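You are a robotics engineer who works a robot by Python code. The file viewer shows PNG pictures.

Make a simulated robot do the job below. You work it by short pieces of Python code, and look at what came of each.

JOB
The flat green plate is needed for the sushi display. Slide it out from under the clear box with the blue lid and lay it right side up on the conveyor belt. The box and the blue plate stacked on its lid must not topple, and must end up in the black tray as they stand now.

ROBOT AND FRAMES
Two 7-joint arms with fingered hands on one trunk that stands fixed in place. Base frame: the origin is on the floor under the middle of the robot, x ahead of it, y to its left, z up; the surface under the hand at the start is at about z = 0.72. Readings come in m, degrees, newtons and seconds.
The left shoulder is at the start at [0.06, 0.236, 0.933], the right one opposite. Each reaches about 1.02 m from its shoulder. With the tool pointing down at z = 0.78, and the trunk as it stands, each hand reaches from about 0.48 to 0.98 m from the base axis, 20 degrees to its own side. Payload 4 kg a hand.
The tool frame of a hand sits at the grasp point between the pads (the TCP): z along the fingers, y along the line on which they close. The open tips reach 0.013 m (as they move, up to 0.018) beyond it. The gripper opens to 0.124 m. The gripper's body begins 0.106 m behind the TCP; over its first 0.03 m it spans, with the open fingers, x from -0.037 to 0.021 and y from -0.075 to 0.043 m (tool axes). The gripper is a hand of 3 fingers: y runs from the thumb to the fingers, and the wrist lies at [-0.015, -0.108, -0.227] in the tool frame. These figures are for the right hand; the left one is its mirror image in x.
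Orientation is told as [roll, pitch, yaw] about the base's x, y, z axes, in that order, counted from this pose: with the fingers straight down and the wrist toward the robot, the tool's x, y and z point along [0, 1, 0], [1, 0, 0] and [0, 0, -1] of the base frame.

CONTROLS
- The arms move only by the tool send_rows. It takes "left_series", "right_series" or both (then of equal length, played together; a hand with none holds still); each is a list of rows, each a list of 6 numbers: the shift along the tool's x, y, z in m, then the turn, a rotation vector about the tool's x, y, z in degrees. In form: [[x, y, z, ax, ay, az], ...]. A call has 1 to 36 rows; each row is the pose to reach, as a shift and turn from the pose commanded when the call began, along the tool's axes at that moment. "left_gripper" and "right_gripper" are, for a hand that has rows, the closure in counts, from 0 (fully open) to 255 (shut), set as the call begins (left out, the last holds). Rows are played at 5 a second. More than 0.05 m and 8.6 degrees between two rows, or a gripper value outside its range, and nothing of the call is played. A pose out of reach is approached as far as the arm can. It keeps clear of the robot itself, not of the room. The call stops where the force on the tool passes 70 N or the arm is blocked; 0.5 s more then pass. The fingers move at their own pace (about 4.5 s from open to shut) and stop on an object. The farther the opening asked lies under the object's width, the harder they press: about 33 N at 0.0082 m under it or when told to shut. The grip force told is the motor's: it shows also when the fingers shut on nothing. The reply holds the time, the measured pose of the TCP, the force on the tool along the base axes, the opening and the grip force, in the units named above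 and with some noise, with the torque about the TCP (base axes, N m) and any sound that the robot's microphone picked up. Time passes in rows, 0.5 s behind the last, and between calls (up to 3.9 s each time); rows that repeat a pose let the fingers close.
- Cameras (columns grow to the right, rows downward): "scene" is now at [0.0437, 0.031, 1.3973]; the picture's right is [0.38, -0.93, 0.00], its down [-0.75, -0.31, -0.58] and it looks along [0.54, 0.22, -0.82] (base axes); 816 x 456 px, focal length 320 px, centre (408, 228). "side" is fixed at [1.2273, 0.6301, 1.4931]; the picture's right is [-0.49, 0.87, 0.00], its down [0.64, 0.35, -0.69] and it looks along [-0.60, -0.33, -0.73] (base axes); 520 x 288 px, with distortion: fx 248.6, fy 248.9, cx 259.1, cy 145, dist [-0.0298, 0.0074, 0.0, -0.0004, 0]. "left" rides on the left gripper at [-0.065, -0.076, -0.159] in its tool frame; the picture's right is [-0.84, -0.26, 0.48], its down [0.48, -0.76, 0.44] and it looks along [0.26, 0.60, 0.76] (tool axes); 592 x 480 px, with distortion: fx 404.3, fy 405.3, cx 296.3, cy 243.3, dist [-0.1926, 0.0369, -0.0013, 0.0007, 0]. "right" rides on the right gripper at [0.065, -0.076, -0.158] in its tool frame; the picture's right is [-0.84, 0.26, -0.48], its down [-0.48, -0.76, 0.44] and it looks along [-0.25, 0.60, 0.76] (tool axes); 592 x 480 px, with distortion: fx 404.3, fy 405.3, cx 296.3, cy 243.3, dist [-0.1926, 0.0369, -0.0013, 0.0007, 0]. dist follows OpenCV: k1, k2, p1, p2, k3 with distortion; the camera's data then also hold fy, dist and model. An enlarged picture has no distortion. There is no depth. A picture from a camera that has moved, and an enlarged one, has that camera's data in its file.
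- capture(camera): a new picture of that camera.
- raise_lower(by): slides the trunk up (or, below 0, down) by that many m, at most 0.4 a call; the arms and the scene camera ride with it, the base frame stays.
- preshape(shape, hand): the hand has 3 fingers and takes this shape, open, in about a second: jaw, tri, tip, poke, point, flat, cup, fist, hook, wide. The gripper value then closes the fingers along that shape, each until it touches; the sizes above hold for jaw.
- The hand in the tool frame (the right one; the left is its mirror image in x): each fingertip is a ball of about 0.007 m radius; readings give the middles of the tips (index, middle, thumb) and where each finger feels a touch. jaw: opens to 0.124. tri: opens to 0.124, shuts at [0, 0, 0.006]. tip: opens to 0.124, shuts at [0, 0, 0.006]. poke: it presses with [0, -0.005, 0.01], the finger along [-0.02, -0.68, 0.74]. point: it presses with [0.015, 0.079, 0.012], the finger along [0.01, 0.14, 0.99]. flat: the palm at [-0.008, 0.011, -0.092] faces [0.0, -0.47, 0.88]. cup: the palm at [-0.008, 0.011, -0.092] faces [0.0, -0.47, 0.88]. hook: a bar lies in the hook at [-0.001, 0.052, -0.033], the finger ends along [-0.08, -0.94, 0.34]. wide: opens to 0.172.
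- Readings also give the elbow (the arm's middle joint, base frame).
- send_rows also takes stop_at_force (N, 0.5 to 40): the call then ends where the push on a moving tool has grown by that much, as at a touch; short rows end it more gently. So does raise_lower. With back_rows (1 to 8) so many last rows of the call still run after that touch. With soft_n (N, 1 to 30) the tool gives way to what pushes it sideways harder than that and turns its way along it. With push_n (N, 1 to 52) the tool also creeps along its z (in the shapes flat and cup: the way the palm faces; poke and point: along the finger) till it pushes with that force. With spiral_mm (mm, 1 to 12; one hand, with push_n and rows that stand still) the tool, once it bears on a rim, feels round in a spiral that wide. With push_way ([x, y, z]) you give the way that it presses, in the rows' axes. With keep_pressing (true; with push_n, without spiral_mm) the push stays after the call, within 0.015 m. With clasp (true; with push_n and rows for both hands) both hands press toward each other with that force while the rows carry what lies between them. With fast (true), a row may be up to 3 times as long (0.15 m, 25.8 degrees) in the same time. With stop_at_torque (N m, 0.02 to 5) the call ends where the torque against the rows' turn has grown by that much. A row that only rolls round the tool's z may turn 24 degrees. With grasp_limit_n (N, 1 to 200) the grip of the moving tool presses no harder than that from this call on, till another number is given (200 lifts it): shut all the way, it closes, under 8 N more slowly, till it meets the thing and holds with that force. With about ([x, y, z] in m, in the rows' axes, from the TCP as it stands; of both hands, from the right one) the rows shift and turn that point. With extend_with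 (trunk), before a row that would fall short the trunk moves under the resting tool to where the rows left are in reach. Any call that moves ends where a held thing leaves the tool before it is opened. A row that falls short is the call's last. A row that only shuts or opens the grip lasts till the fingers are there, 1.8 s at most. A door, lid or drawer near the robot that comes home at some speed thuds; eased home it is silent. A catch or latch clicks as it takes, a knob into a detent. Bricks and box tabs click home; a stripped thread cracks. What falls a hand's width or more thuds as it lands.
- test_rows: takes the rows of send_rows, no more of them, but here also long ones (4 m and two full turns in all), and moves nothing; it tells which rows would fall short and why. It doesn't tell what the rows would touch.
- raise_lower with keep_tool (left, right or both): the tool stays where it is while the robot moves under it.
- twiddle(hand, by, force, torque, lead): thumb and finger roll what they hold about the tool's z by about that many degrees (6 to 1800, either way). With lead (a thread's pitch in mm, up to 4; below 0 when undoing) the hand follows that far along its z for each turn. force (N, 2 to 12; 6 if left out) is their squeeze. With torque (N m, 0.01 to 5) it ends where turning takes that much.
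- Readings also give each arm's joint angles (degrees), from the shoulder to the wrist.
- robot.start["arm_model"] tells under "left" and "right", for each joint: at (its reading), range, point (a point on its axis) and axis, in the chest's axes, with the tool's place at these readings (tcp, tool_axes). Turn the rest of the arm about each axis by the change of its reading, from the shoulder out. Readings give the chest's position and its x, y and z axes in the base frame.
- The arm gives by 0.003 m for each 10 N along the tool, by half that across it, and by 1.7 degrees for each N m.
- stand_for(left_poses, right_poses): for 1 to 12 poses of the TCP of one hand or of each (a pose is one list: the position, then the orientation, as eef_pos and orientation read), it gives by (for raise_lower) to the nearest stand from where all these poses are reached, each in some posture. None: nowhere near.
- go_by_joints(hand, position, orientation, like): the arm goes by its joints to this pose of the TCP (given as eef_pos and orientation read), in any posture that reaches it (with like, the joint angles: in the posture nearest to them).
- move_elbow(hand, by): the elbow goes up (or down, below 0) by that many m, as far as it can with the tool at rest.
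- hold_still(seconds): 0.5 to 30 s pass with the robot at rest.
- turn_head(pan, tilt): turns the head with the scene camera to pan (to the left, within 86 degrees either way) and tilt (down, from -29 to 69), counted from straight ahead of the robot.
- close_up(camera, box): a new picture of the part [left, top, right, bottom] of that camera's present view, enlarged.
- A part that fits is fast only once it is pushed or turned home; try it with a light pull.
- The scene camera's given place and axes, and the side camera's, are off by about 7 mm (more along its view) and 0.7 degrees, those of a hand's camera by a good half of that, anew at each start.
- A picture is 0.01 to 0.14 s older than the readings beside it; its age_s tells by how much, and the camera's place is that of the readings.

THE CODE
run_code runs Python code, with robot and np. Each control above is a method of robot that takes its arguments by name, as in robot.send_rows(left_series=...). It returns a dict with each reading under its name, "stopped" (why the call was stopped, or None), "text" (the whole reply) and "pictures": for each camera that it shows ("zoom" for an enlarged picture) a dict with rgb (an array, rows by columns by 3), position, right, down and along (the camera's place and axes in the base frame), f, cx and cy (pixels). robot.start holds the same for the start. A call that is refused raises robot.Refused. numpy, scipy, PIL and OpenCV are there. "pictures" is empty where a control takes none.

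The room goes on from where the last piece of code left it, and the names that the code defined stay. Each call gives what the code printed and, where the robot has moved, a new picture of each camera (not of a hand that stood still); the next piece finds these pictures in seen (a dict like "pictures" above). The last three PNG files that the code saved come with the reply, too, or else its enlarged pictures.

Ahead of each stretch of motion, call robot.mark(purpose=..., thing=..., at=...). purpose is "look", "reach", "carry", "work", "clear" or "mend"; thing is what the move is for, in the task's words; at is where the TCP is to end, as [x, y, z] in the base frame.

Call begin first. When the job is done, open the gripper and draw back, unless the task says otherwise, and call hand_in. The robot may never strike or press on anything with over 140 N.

Request:
begin()

```text
The code runs in /workdir/runs/start0.
t: 0.0
left_eef_pos: [0.4284, 0.5386, 0.978]
left_orientation: [0.0, 0.2, 0.0]
left_ft_force: [0.1, 0.5, 0.1]
left_ft_torque: [-0.01, 0.01, -0.01]
left_grip_width: 0.1234
left_grip_force: 0.0
left_shape: jaw
left_fingertips: [[-0.0077, 0.0686, 0.0045], [0.009, 0.0689, 0.0044], [-0.0002, -0.0691, 0.0018]]
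left_joint angles: [44.0, -11.9, 5.0, 112.7, -163.6, -39.6, 125.5]
left_elbow: [0.0323, 0.3413, 1.3166]
right_eef_pos: [0.6926, 0.1197, 1.0128]
right_orientation: [-0.1, 0.0, 0.0]
right_ft_force: [0.5, 1.3, 0.0]
right_ft_torque: [-0.01, -0.01, 0.01]
right_grip_width: 0.1238
right_grip_force: 0.1
right_shape: jaw
right_fingertips: [[0.0081, 0.0686, 0.0044], [-0.0087, 0.0689, 0.0039], [0.0003, -0.0681, 0.0024]]
right_joint angles: [-40.0, 45.0, -2.0, 63.6, -42.2, 58.1, 50.9]
right_elbow: [0.296, -0.1365, 1.2378]
trunk travel left (down, up): [-0.296, 0.294]
chest position: [0.001, 0.0018, 0.9336]
chest axes: [[1.0, 0.0004, -0.0015], [-0.0004, 1.0, -0.0013], [0.0015, 0.0013, 1.0]]
head pan, tilt: [22.2, 54.5]
at 0 s; pictures: scene, right, left, side
```

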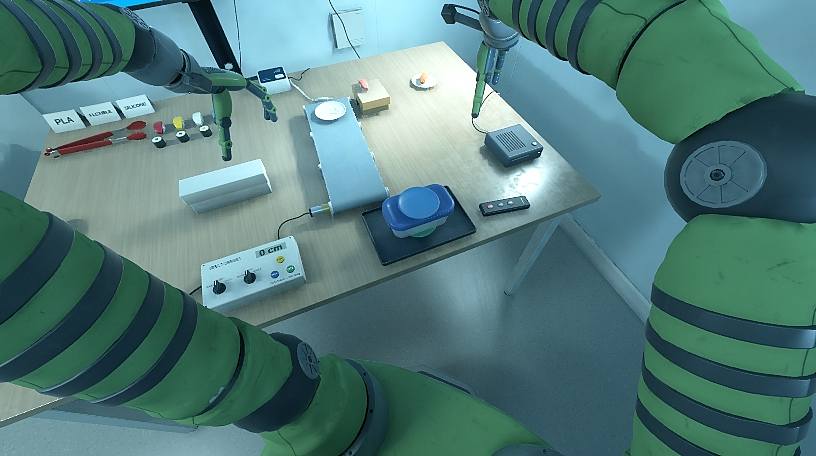

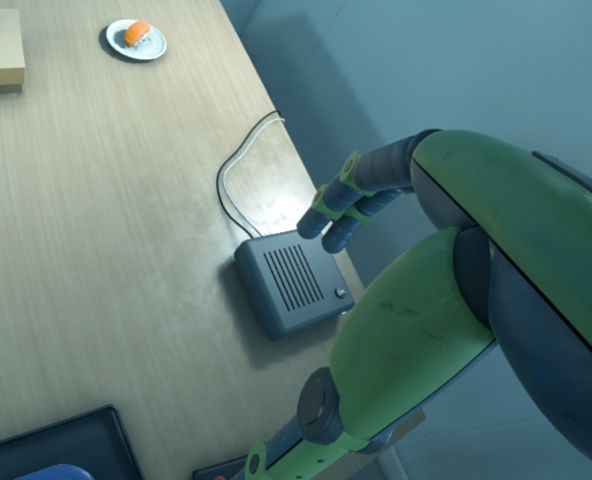

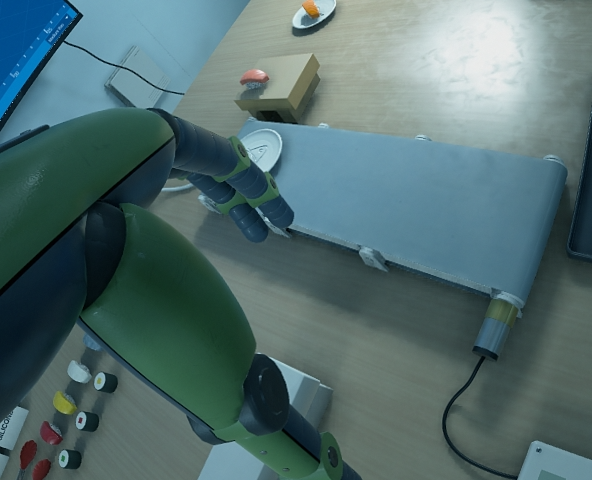

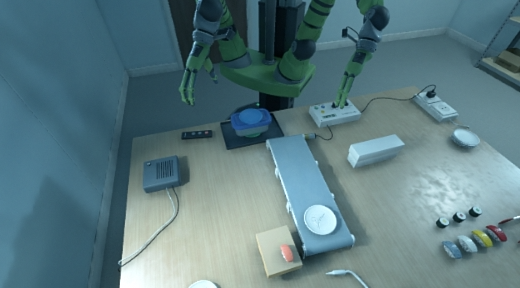

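```python
from PIL import Image
import cv2
a=robot.close_up(camera="scene", box=[350,165,490,275])
b=robot.close_up(camera="side", box=[210,90,300,160])
print(a['text']); print(b['text'])
za=a['pictures']['zoom']; zb=b['pictures']['zoom']
for z in (za,zb): print({k:v for k,v in z.items() if k!='rgb'}, z['rgb'].shape)
print(robot.start.keys()); print(robot.start['arm_model'])
for k,z in robot.start['pictures'].items(): print(k,{k:v for k,v in z.items() if k!='rgb'})
```

```text
4.15 times; it has an f, cx and cy of its own
4.13 times; it has an f, cx and cy of its own
{'position': array([0.0437, 0.031 , 1.3973]), 'right': array([ 3.783e-01, -9.257e-01,  6.000e-04]), 'down': array([-0.7546, -0.3087, -0.579 ]), 'along': array([ 0.5362,  0.2186, -0.8153]), 'f': 1326.5, 'cx': 358.3, 'cy': 261.2, 'age_s': 0.034} (456, 816, 3)
{'position': array([1.2273, 0.6301, 1.4931]), 'right': array([-0.4858,  0.8741,  0.    ]), 'down': array([ 0.6359,  0.3534, -0.6861]), 'along': array([-0.5997, -0.3333, -0.7275]), 'f': 1025.6, 'cx': 276.8, 'cy': 227.0, 'age_s': 0.035} (289, 520, 3)
dict_keys(['stopped', 'text', 't', 'left_eef_pos', 'left_orientation', 'left_ft_force', 'left_ft_torque', 'left_grip_width', 'left_grip_force', 'left_shape', 'left_fingertips', 'left_joint angles', 'left_elbow', 'right_eef_pos', 'right_orientation', 'right_ft_force', 'right_ft_torque', 'right_grip_width', 'right_grip_force', 'right_shape', 'right_fingertips', 'right_joint angles', 'right_elbow', 'trunk travel left (down, up)', 'chest position', 'chest axes', 'head pan, tilt', 'pictures', 'arm_model'])
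{'left': {'at': [44.01, -11.85, 4.97, 112.73, -163.55, -39.64, 125.52], 'range': [[-129.0, 129.0], [-84.0, 118.0], [-147.0, 147.0], [2.0, 147.0], [-164.0, 164.0], [-115.0, 115.0], [-172.0, 172.0]], 'point': [[0.0588, 0.1756, -0.1611], [0.0586, 0.2344, 0.0007], [0.0408, 0.2583, 0.1162], [0.0292, 0.3395, 0.385], [0.1257, 0.4184, 0.3735], [0.3176, 0.5498, 0.2751], [0.3598, 0.5499, 0.2193]], 'axis': [[-0.0014, 0.3417, 0.9398], [-0.6945, 0.6759, -0.2468], [0.1492, -0.2003, -0.9683], [-0.6308, 0.7348, -0.2492], [-0.76, -0.5203, 0.3896], [0.6494, -0.5816, 0.49], [-0.6033, -0.0016, 0.7975]], 'slides': [False, False, False, False, False, False, False], 'tcp': [0.4256, 0.5352, 0.0486], 'tool_axes': [[-0.0004, 1.0, 0.0018], [1.0, 0.0004, 0.0018], [0.0018, 0.0018, -1.0]]}, 'right': {'at': [-40.04, 45.01, -2.03, 63.6, -42.2, 58.12, 50.86], 'range': [[-129.0, 129.0], [-84.0, 118.0], [-147.0, 147.0], [2.0, 147.0], [-164.0, 164.0], [-115.0, 115.0], [-172.0, 172.0]], 'point': [[0.0588, -0.1776, -0.1615], [0.0586, -0.2368, 0.0001], [0.123, -0.2148, 0.098], [0.2955, -0.1383, 0.3063], [0.3933, -0.0648, 0.3327], [0.5817, 0.1017, 0.3082], [0.6239, 0.1018, 0.2524]], 'axis': [[0.0014, 0.3441, -0.9389], [-0.6437, 0.7188, 0.2625], [0.5402, 0.1839, 0.8212], [-0.6241, 0.7421, 0.2444], [0.7458, 0.6591, -0.0968], [-0.6188, 0.6316, -0.467], [0.6034, 0.0015, -0.7975]], 'slides': [False, False, False, False, False, False, False], 'tcp': [0.6897, 0.1172, 0.0818], 'tool_axes': [[-0.0004, 1.0, 0.0016], [1.0, 0.0004, 0.002], [0.002, 0.0016, -1.0]]}}
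scene {'position': array([0.0437, 0.031 , 1.3973]), 'right': array([ 3.783e-01, -9.257e-01,  6.000e-04]), 'down': array([-0.7546, -0.3087, -0.579 ]), 'along': array([ 0.5362,  0.2186, -0.8153]), 'f': 320.0, 'cx': 408.0, 'cy': 228.0, 'age_s': 0.034}
right {'position': array([0.6169, 0.1846, 1.1713]), 'right': array([ 0.2589, -0.837 ,  0.4821]), 'down': array([-0.7599, -0.4846, -0.4333]), 'along': array([ 0.5963, -0.2543, -0.7614]), 'f': 404.3, 'cx': 296.3, 'cy': 243.3, 'fy': 405.3, 'dist': array([-0.1926,  0.0369, -0.0013,  0.0007,  0.    ]), 'model': 'radial', 'age_s': 0.036}
left {'position': array([0.3525, 0.4719, 1.1373]), 'right': array([-0.256 , -0.838 , -0.4819]), 'down': array([-0.7608,  0.4822, -0.4343]), 'along': array([ 0.5964,  0.2555, -0.761 ]), 'f': 404.3, 'cx': 296.3, 'cy': 243.3, 'fy': 405.3, 'dist': array([-0.1926,  0.0369, -0.0013,  0.0007,  0.    ]), 'model': 'radial', 'age_s': 0.049}
side {'position': array([1.2273, 0.6301, 1.4931]), 'right': array([-0.4858,  0.8741,  0.    ]), 'down': array([ 0.6359,  0.3534, -0.6861]), 'along': array([-0.5997, -0.3333, -0.7275]), 'f': 248.6, 'cx': 259.1, 'cy': 145.0, 'fy': 248.9, 'dist': array([-0.0298,  0.0074,  0.    , -0.0004,  0.    ]), 'model': 'radial', 'age_s': 0.035}
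at 0 s; pictures: 002_zoom.png, 003_zoom.png
```

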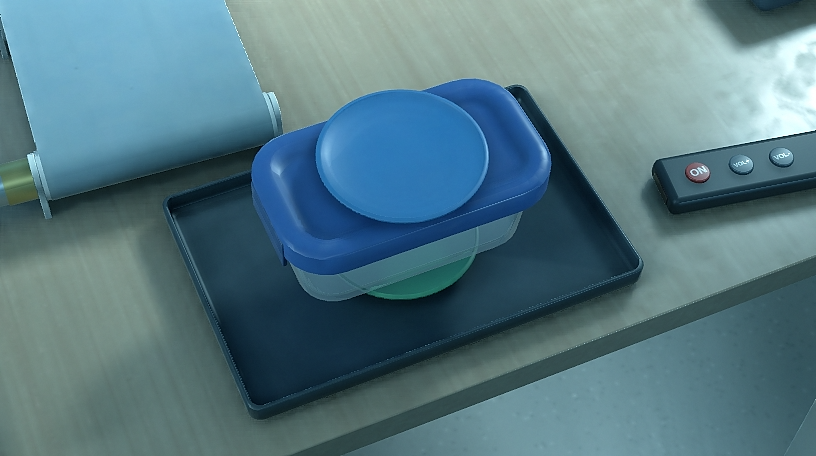

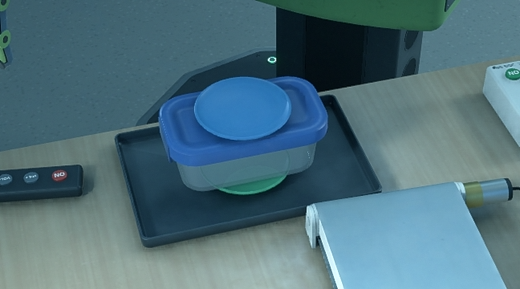

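```python
def zoom(cam, box, name=None, scale=1):
    z=robot.close_up(camera=cam, box=box)['pictures']['zoom']
    if name:
        im=Image.fromarray(z['rgb'])
        if scale!=1: im=im.resize((int(im.width*scale),int(im.height*scale)),Image.BICUBIC)
        im.save(name)
    return z
zs=zoom("scene",[375,175,465,251],'zs.png',2)
zd=zoom("side",[222,98,282,146],'zd.png',3)
for z in (zs,zd): print({k:v for k,v in z.items() if k!='rgb'}, z['rgb'].shape)
def ray(p,u,v):
    f=p['f']; fy=p.get('fy',f)
    if 'dist' in p:
        K=np.array([[f,0,p['cx']],[0,fy,p['cy']],[0,0,1]])
        x,y=cv2.undistortPoints(np.array([[[u,v]]],float),K,np.array(p['dist']))[0,0]
    else: x,y=(u-p['cx'])/f,(v-p['cy'])/fy
    d=x*np.array(p['right'])+y*np.array(p['down'])+np.array(p['along'])
    return np.array(p['position']),d/np.linalg.norm(d)
def onz(p,u,v,z):
    o,d=ray(p,u,v); return o+d*(z-o[2])/d[2]
def tri(*obs):
    A=np.zeros((3,3));b=np.zeros(3);R=[]
    for p,u,v in obs:
        o,d=ray(p,u,v);M=np.eye(3)-np.outer(d,d);A+=M;b+=M@o;R.append((o,M))
    X=np.linalg.solve(A,b)
    return X,[float(np.linalg.norm(M@(X-o))) for o,M in R]
def proj(p,X):
    X=np.atleast_2d(X)-np.array(p['position'])
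    c=np.stack([X@p['right'],X@p['down'],X@p['along']],1)
    f=p['f']; fy=p.get('fy',f)
    K=np.array([[f,0,p['cx']],[0,fy,p['cy']],[0,0,1]])
    uv,_=cv2.projectPoints(c,np.zeros(3),np.zeros(3),K,np.array(p.get('dist',np.zeros(5)),float))
    return uv[:,0]
np.set_printoptions(precision=4,suppress=True)
print('tray near right',tri((za,641,266),(zb,116,134)))
print('tray far right',tri((za,521,85),(zb,144,241)))
print('tray far left',tri((za,164,199),(zb,381,188)))
print('tray near left',tri((za,253,411),(zb,336,95)))
print('on', tri((za,698,171),(zb,60,174)))
print('vol+', tri((za,741,163),(zb,31,177)))
```

```text
{'position': array([0.0437, 0.031 , 1.3973]), 'right': array([ 3.783e-01, -9.257e-01,  6.000e-04]), 'down': array([-0.7546, -0.3087, -0.579 ]), 'along': array([ 0.5362,  0.2186, -0.8153]), 'f': 1920.0, 'cx': 336.0, 'cy': 318.0, 'age_s': 0.034} (456, 816, 3)
{'position': array([1.2273, 0.6301, 1.4931]), 'right': array([-0.4858,  0.8741,  0.    ]), 'down': array([ 0.6359,  0.3534, -0.6861]), 'along': array([-0.5997, -0.3333, -0.7275]), 'f': 1495.6, 'cx': 302.7, 'cy': 282.8, 'age_s': 0.035} (289, 520, 3)
tray near right (array([0.5524, 0.0473, 0.7207]), [0.0004798833373895682, 0.0004798833373896078])
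tray far right (array([0.6718, 0.1655, 0.7181]), [9.574163080726773e-05, 9.574163080724585e-05])
tray far left (array([0.4864, 0.3467, 0.7215]), [0.00042054380063176694, 0.0004205438006317882])
tray near left (array([0.3677, 0.2307, 0.7181]), [0.0014907629919878199, 0.0014907629919877425])
on (array([0.638 , 0.0334, 0.7234]), [0.00020952866044378446, 0.00020952866044384014])
vol+ (array([0.6564, 0.0085, 0.7226]), [0.00010718828210451793, 0.00010718828210448924])
at 0 s; pictures: zs.png, zd.png
```

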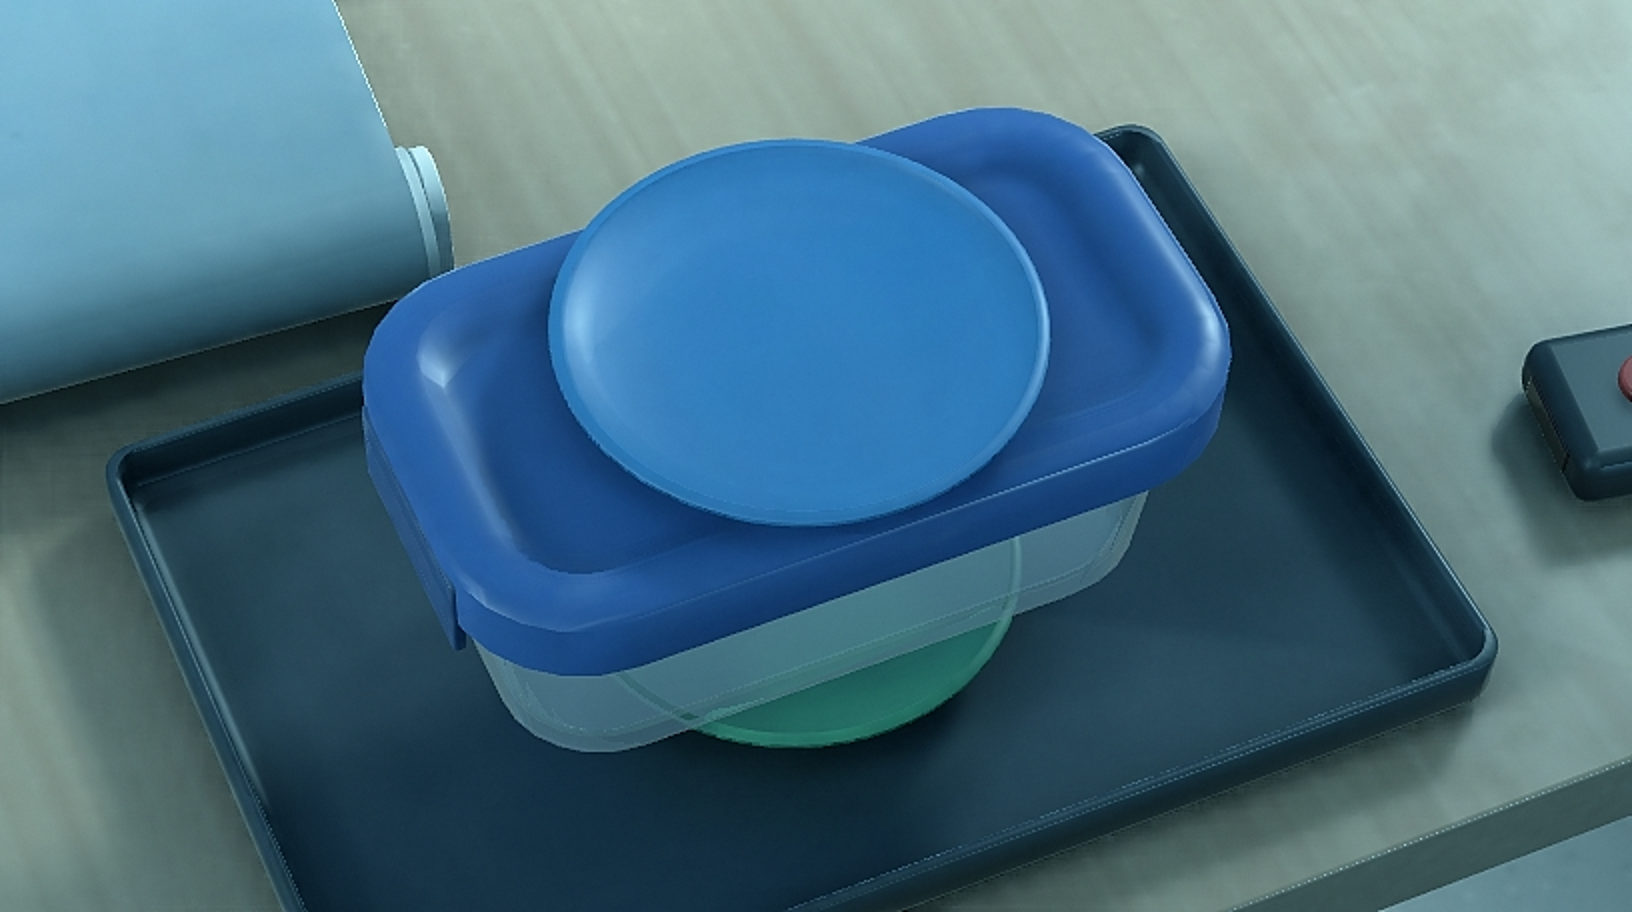

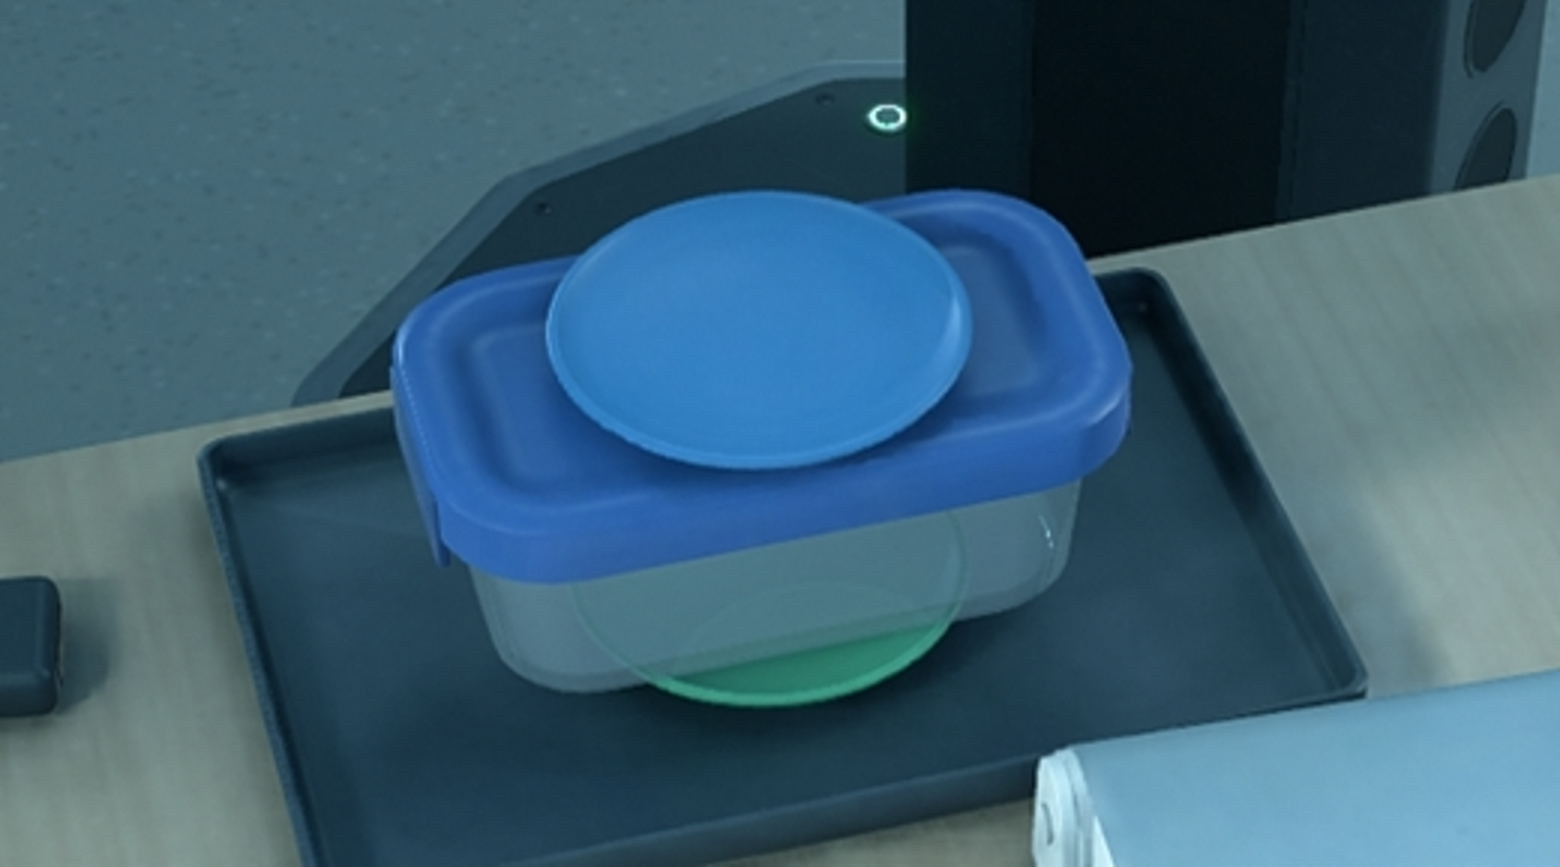

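```python
Z={}
Z['s_lh']=zoom("scene",[180,95,316,171],'a.png')
Z['s_rh']=zoom("scene",[440,60,576,136],'b.png')
Z['s_ic']=zoom("scene",[450,110,586,186],'c.png')
```

```text
at 0 s; pictures: a.png, b.png, c.png
```

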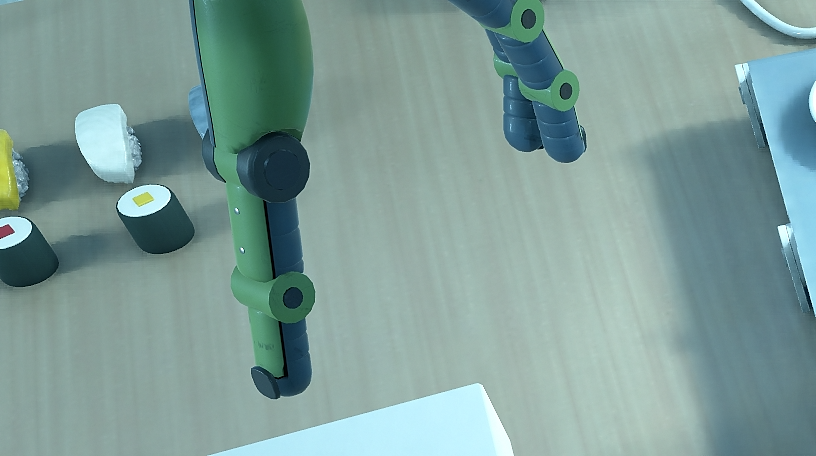

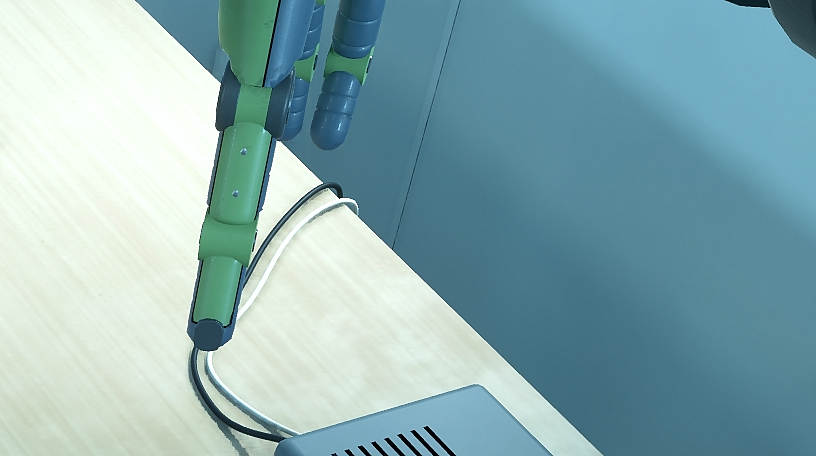

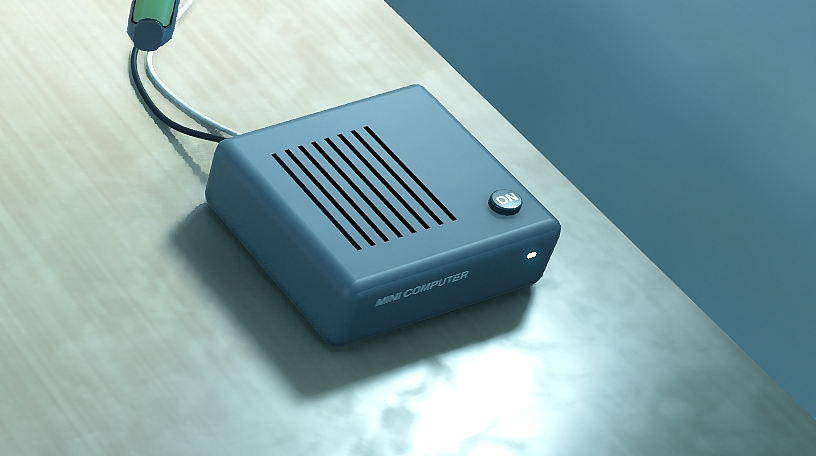

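```python
Z['d_lh']=zoom("side",[300,80,387,128],'a.png',2)
Z['d_rh']=zoom("side",[160,65,247,113],'b.png',2)
Z['d_ic']=zoom("side",[120,150,207,198],'c.png',2)
```

```text
at 0 s; pictures: a.png, b.png, c.png
```

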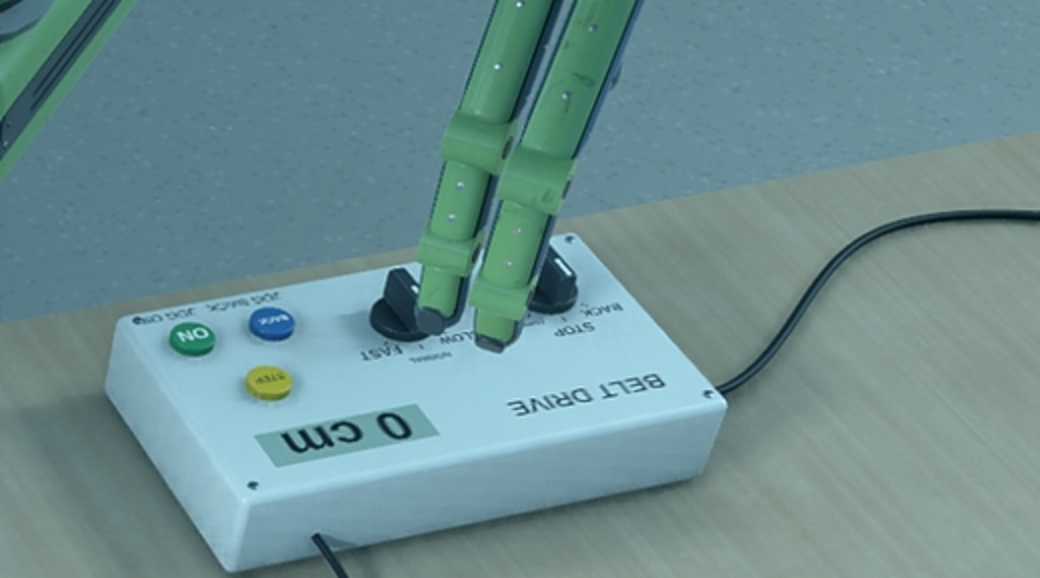

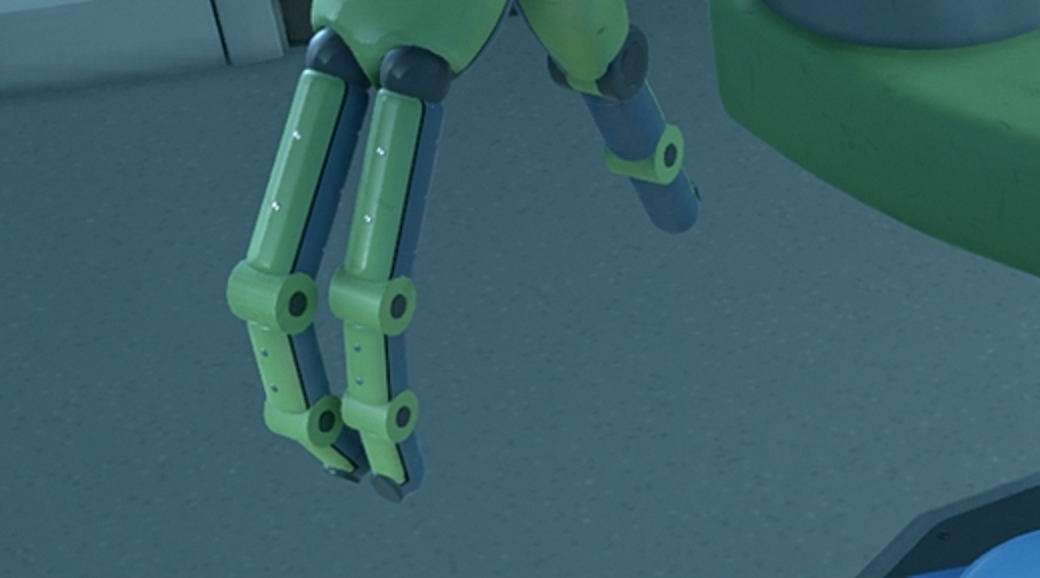

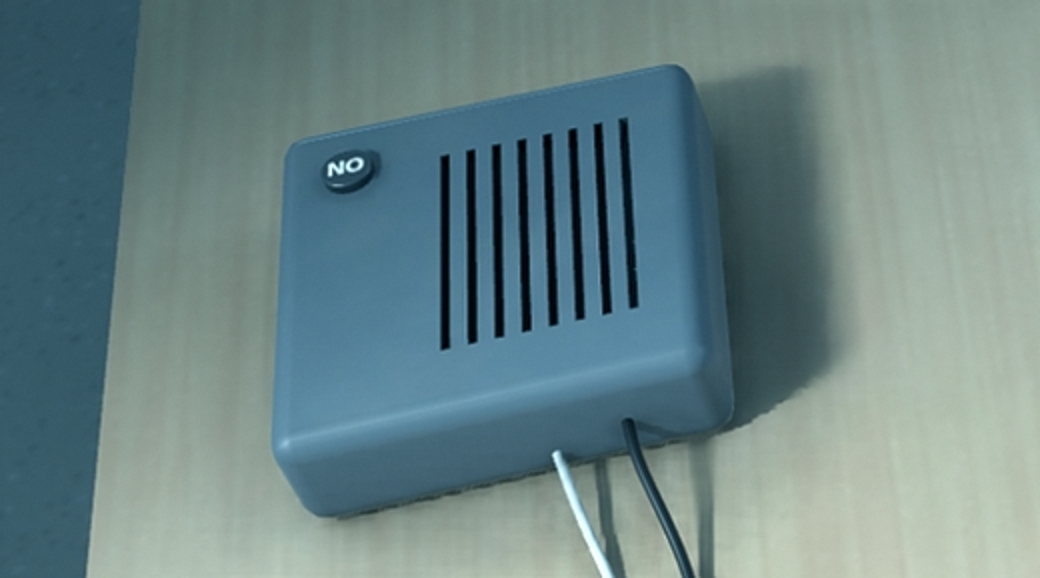

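```python
Z['r_tr']=zoom("right",[0,300,240,480],'a.png',2)
Z['r_ic']=zoom("right",[220,210,370,345],'b.png',2)
Z['l_tr']=zoom("left",[400,130,592,370],'c.png',2)
```

```text
at 0 s; pictures: a.png, b.png, c.png
```

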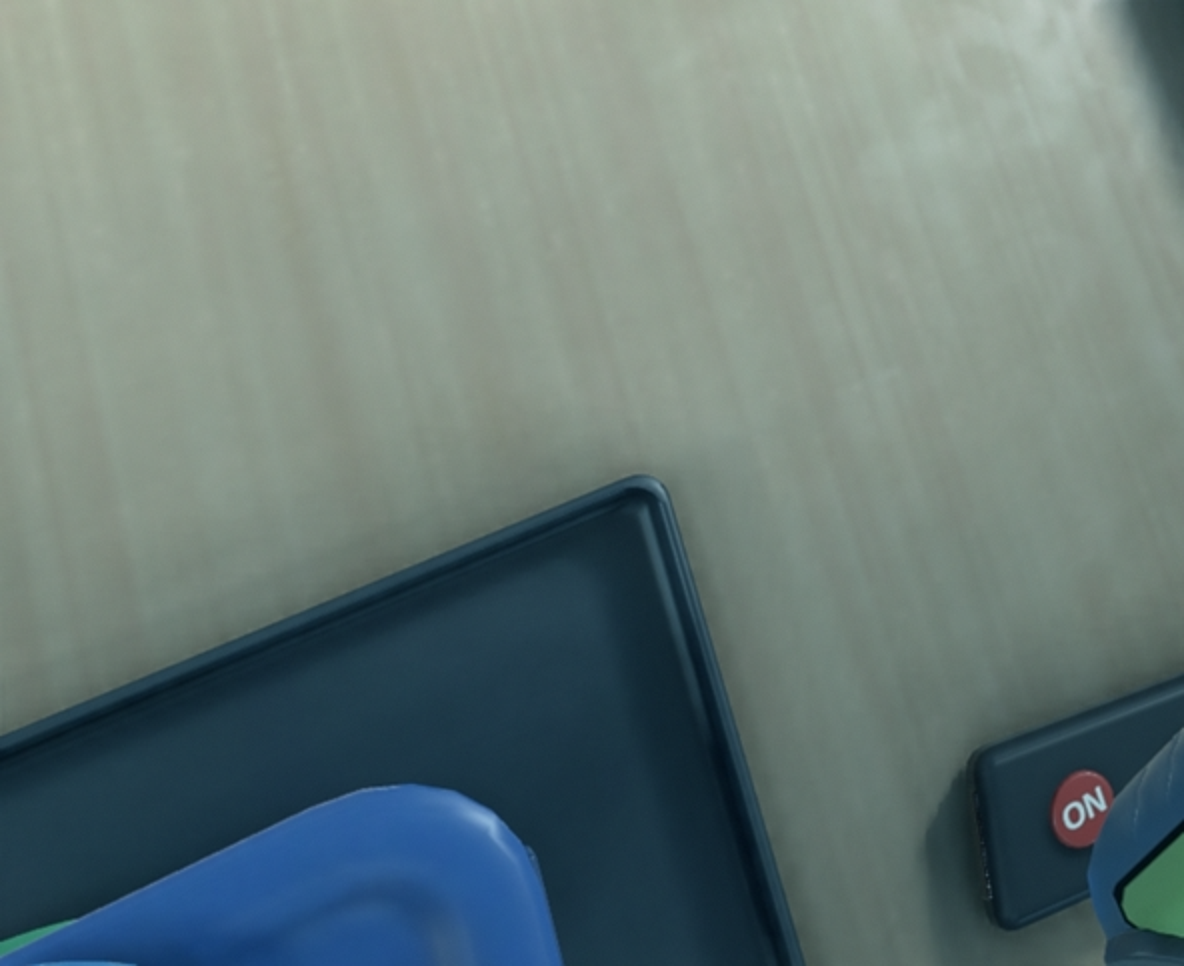

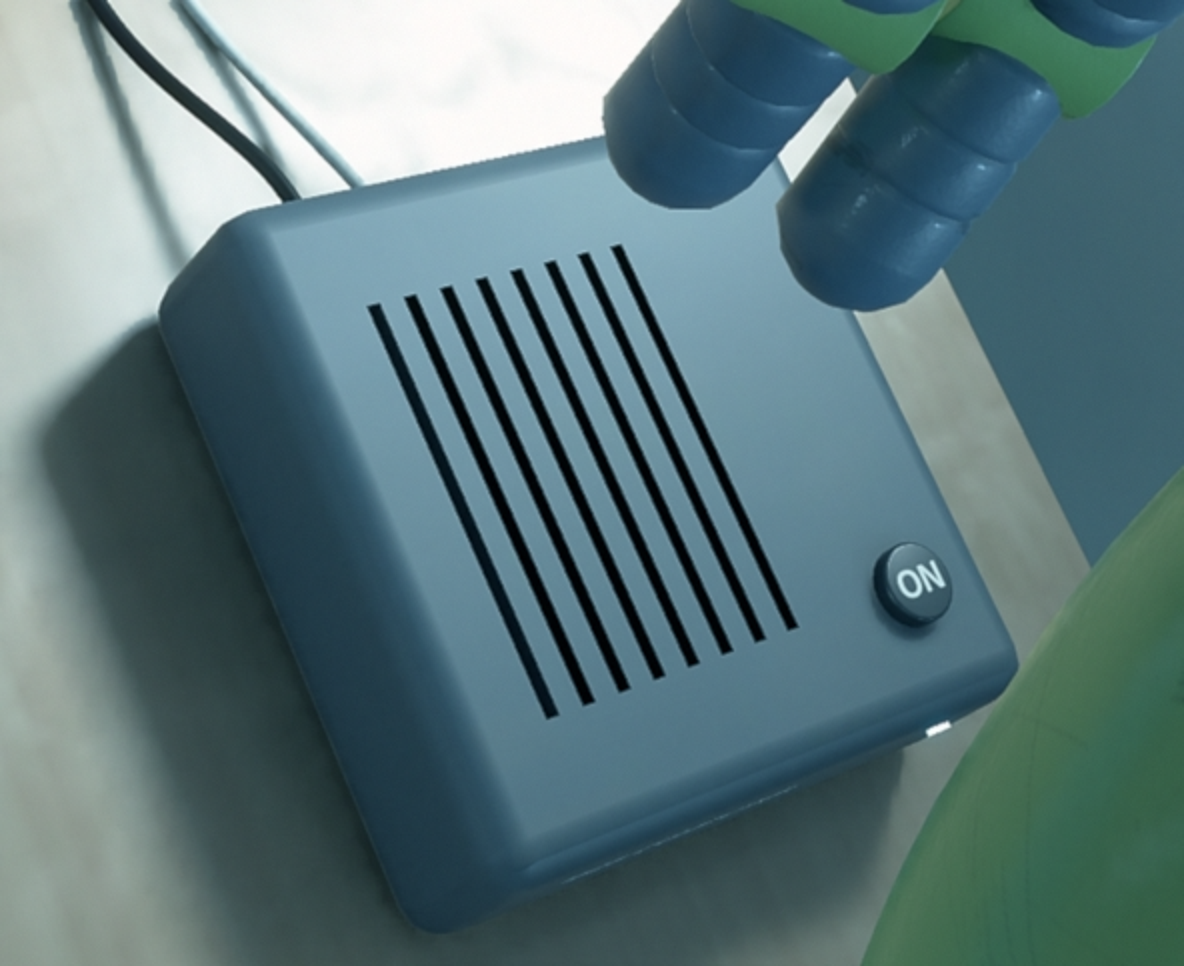

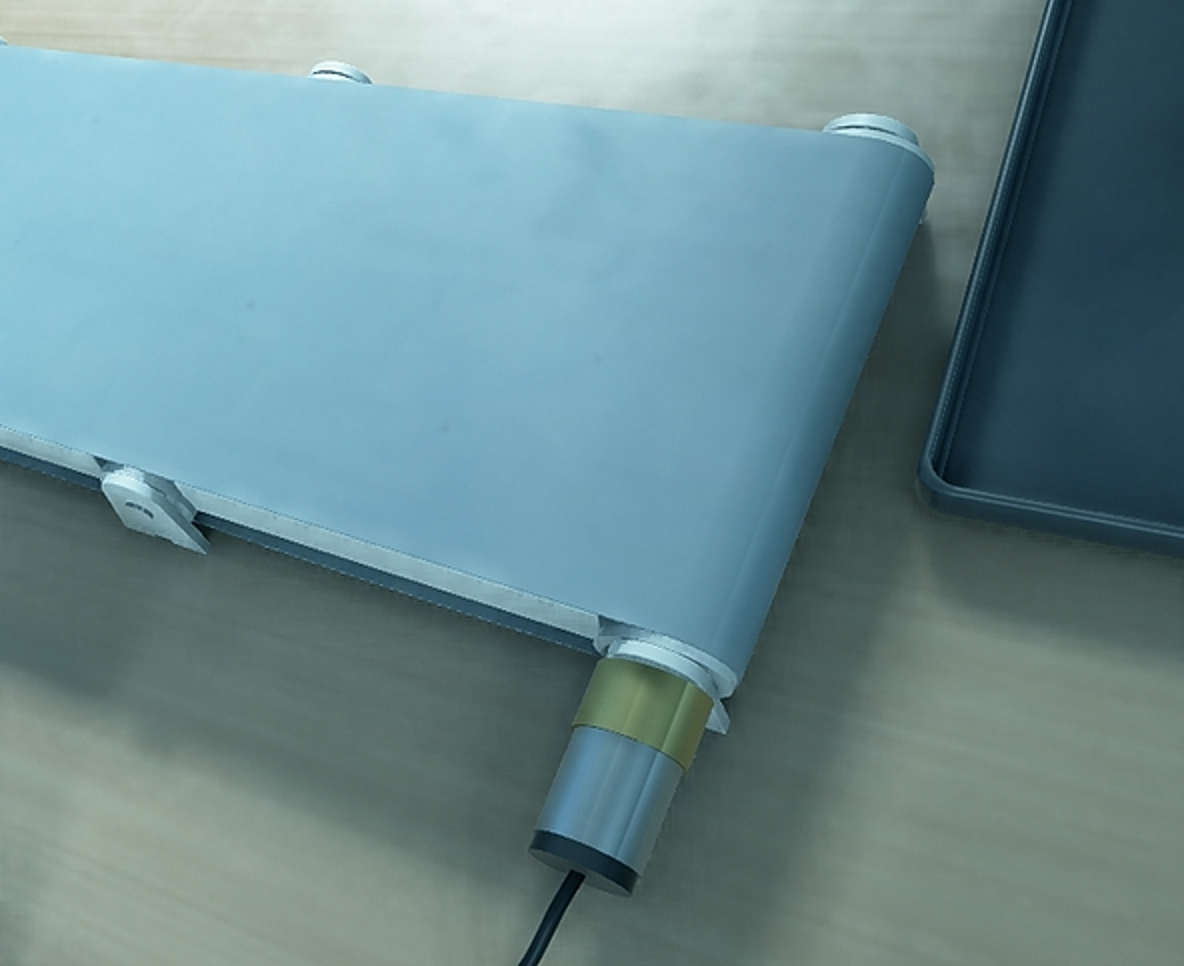

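```python
Z['s_cb']=zoom("scene",[190,230,326,306],'a.png')
Z['l_cb']=zoom("left",[480,390,592,480],'b.png')
Z['l_su']=zoom("left",[20,350,170,475],'c.png')
```

```text
at 0 s; pictures: a.png, b.png, c.png
```

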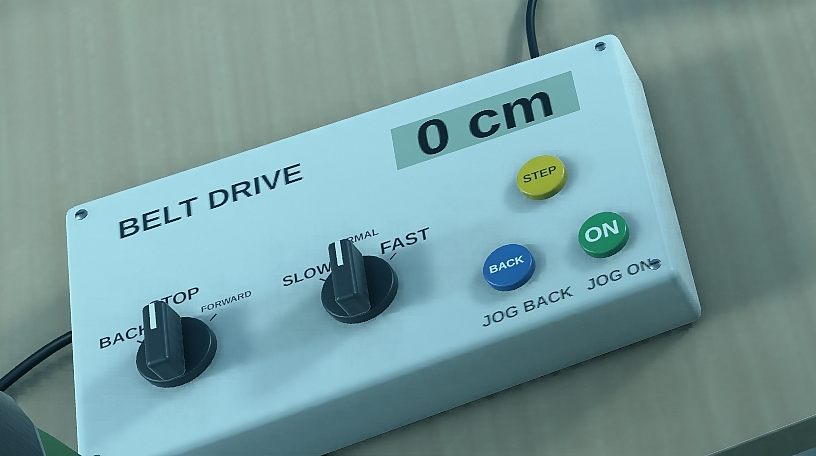

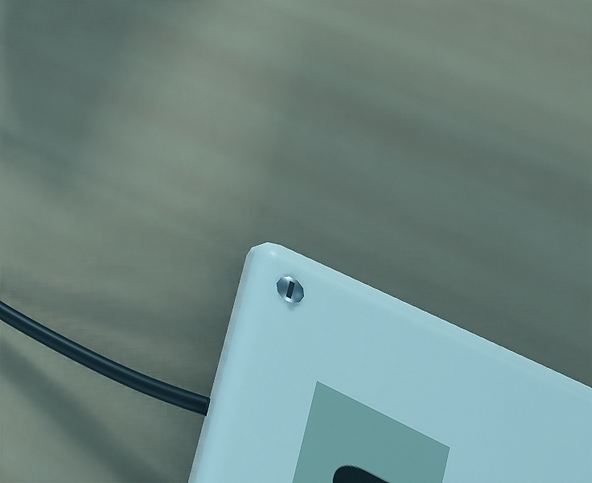

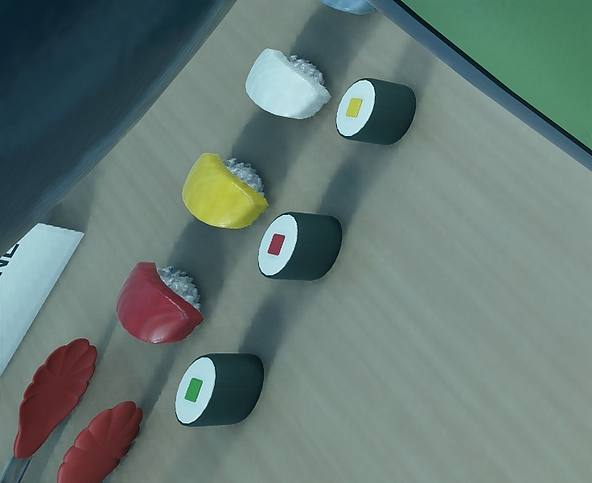

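```python
Z['d_su']=zoom("side",[420,195,507,243],'a.png',2)
Z['l_f']=zoom("left",[200,150,320,250],'b.png',1)
Z['s_belt']=zoom("scene",[270,85,440,225],'c.png',2)
```

```text
at 0 s; pictures: a.png, b.png, c.png
```

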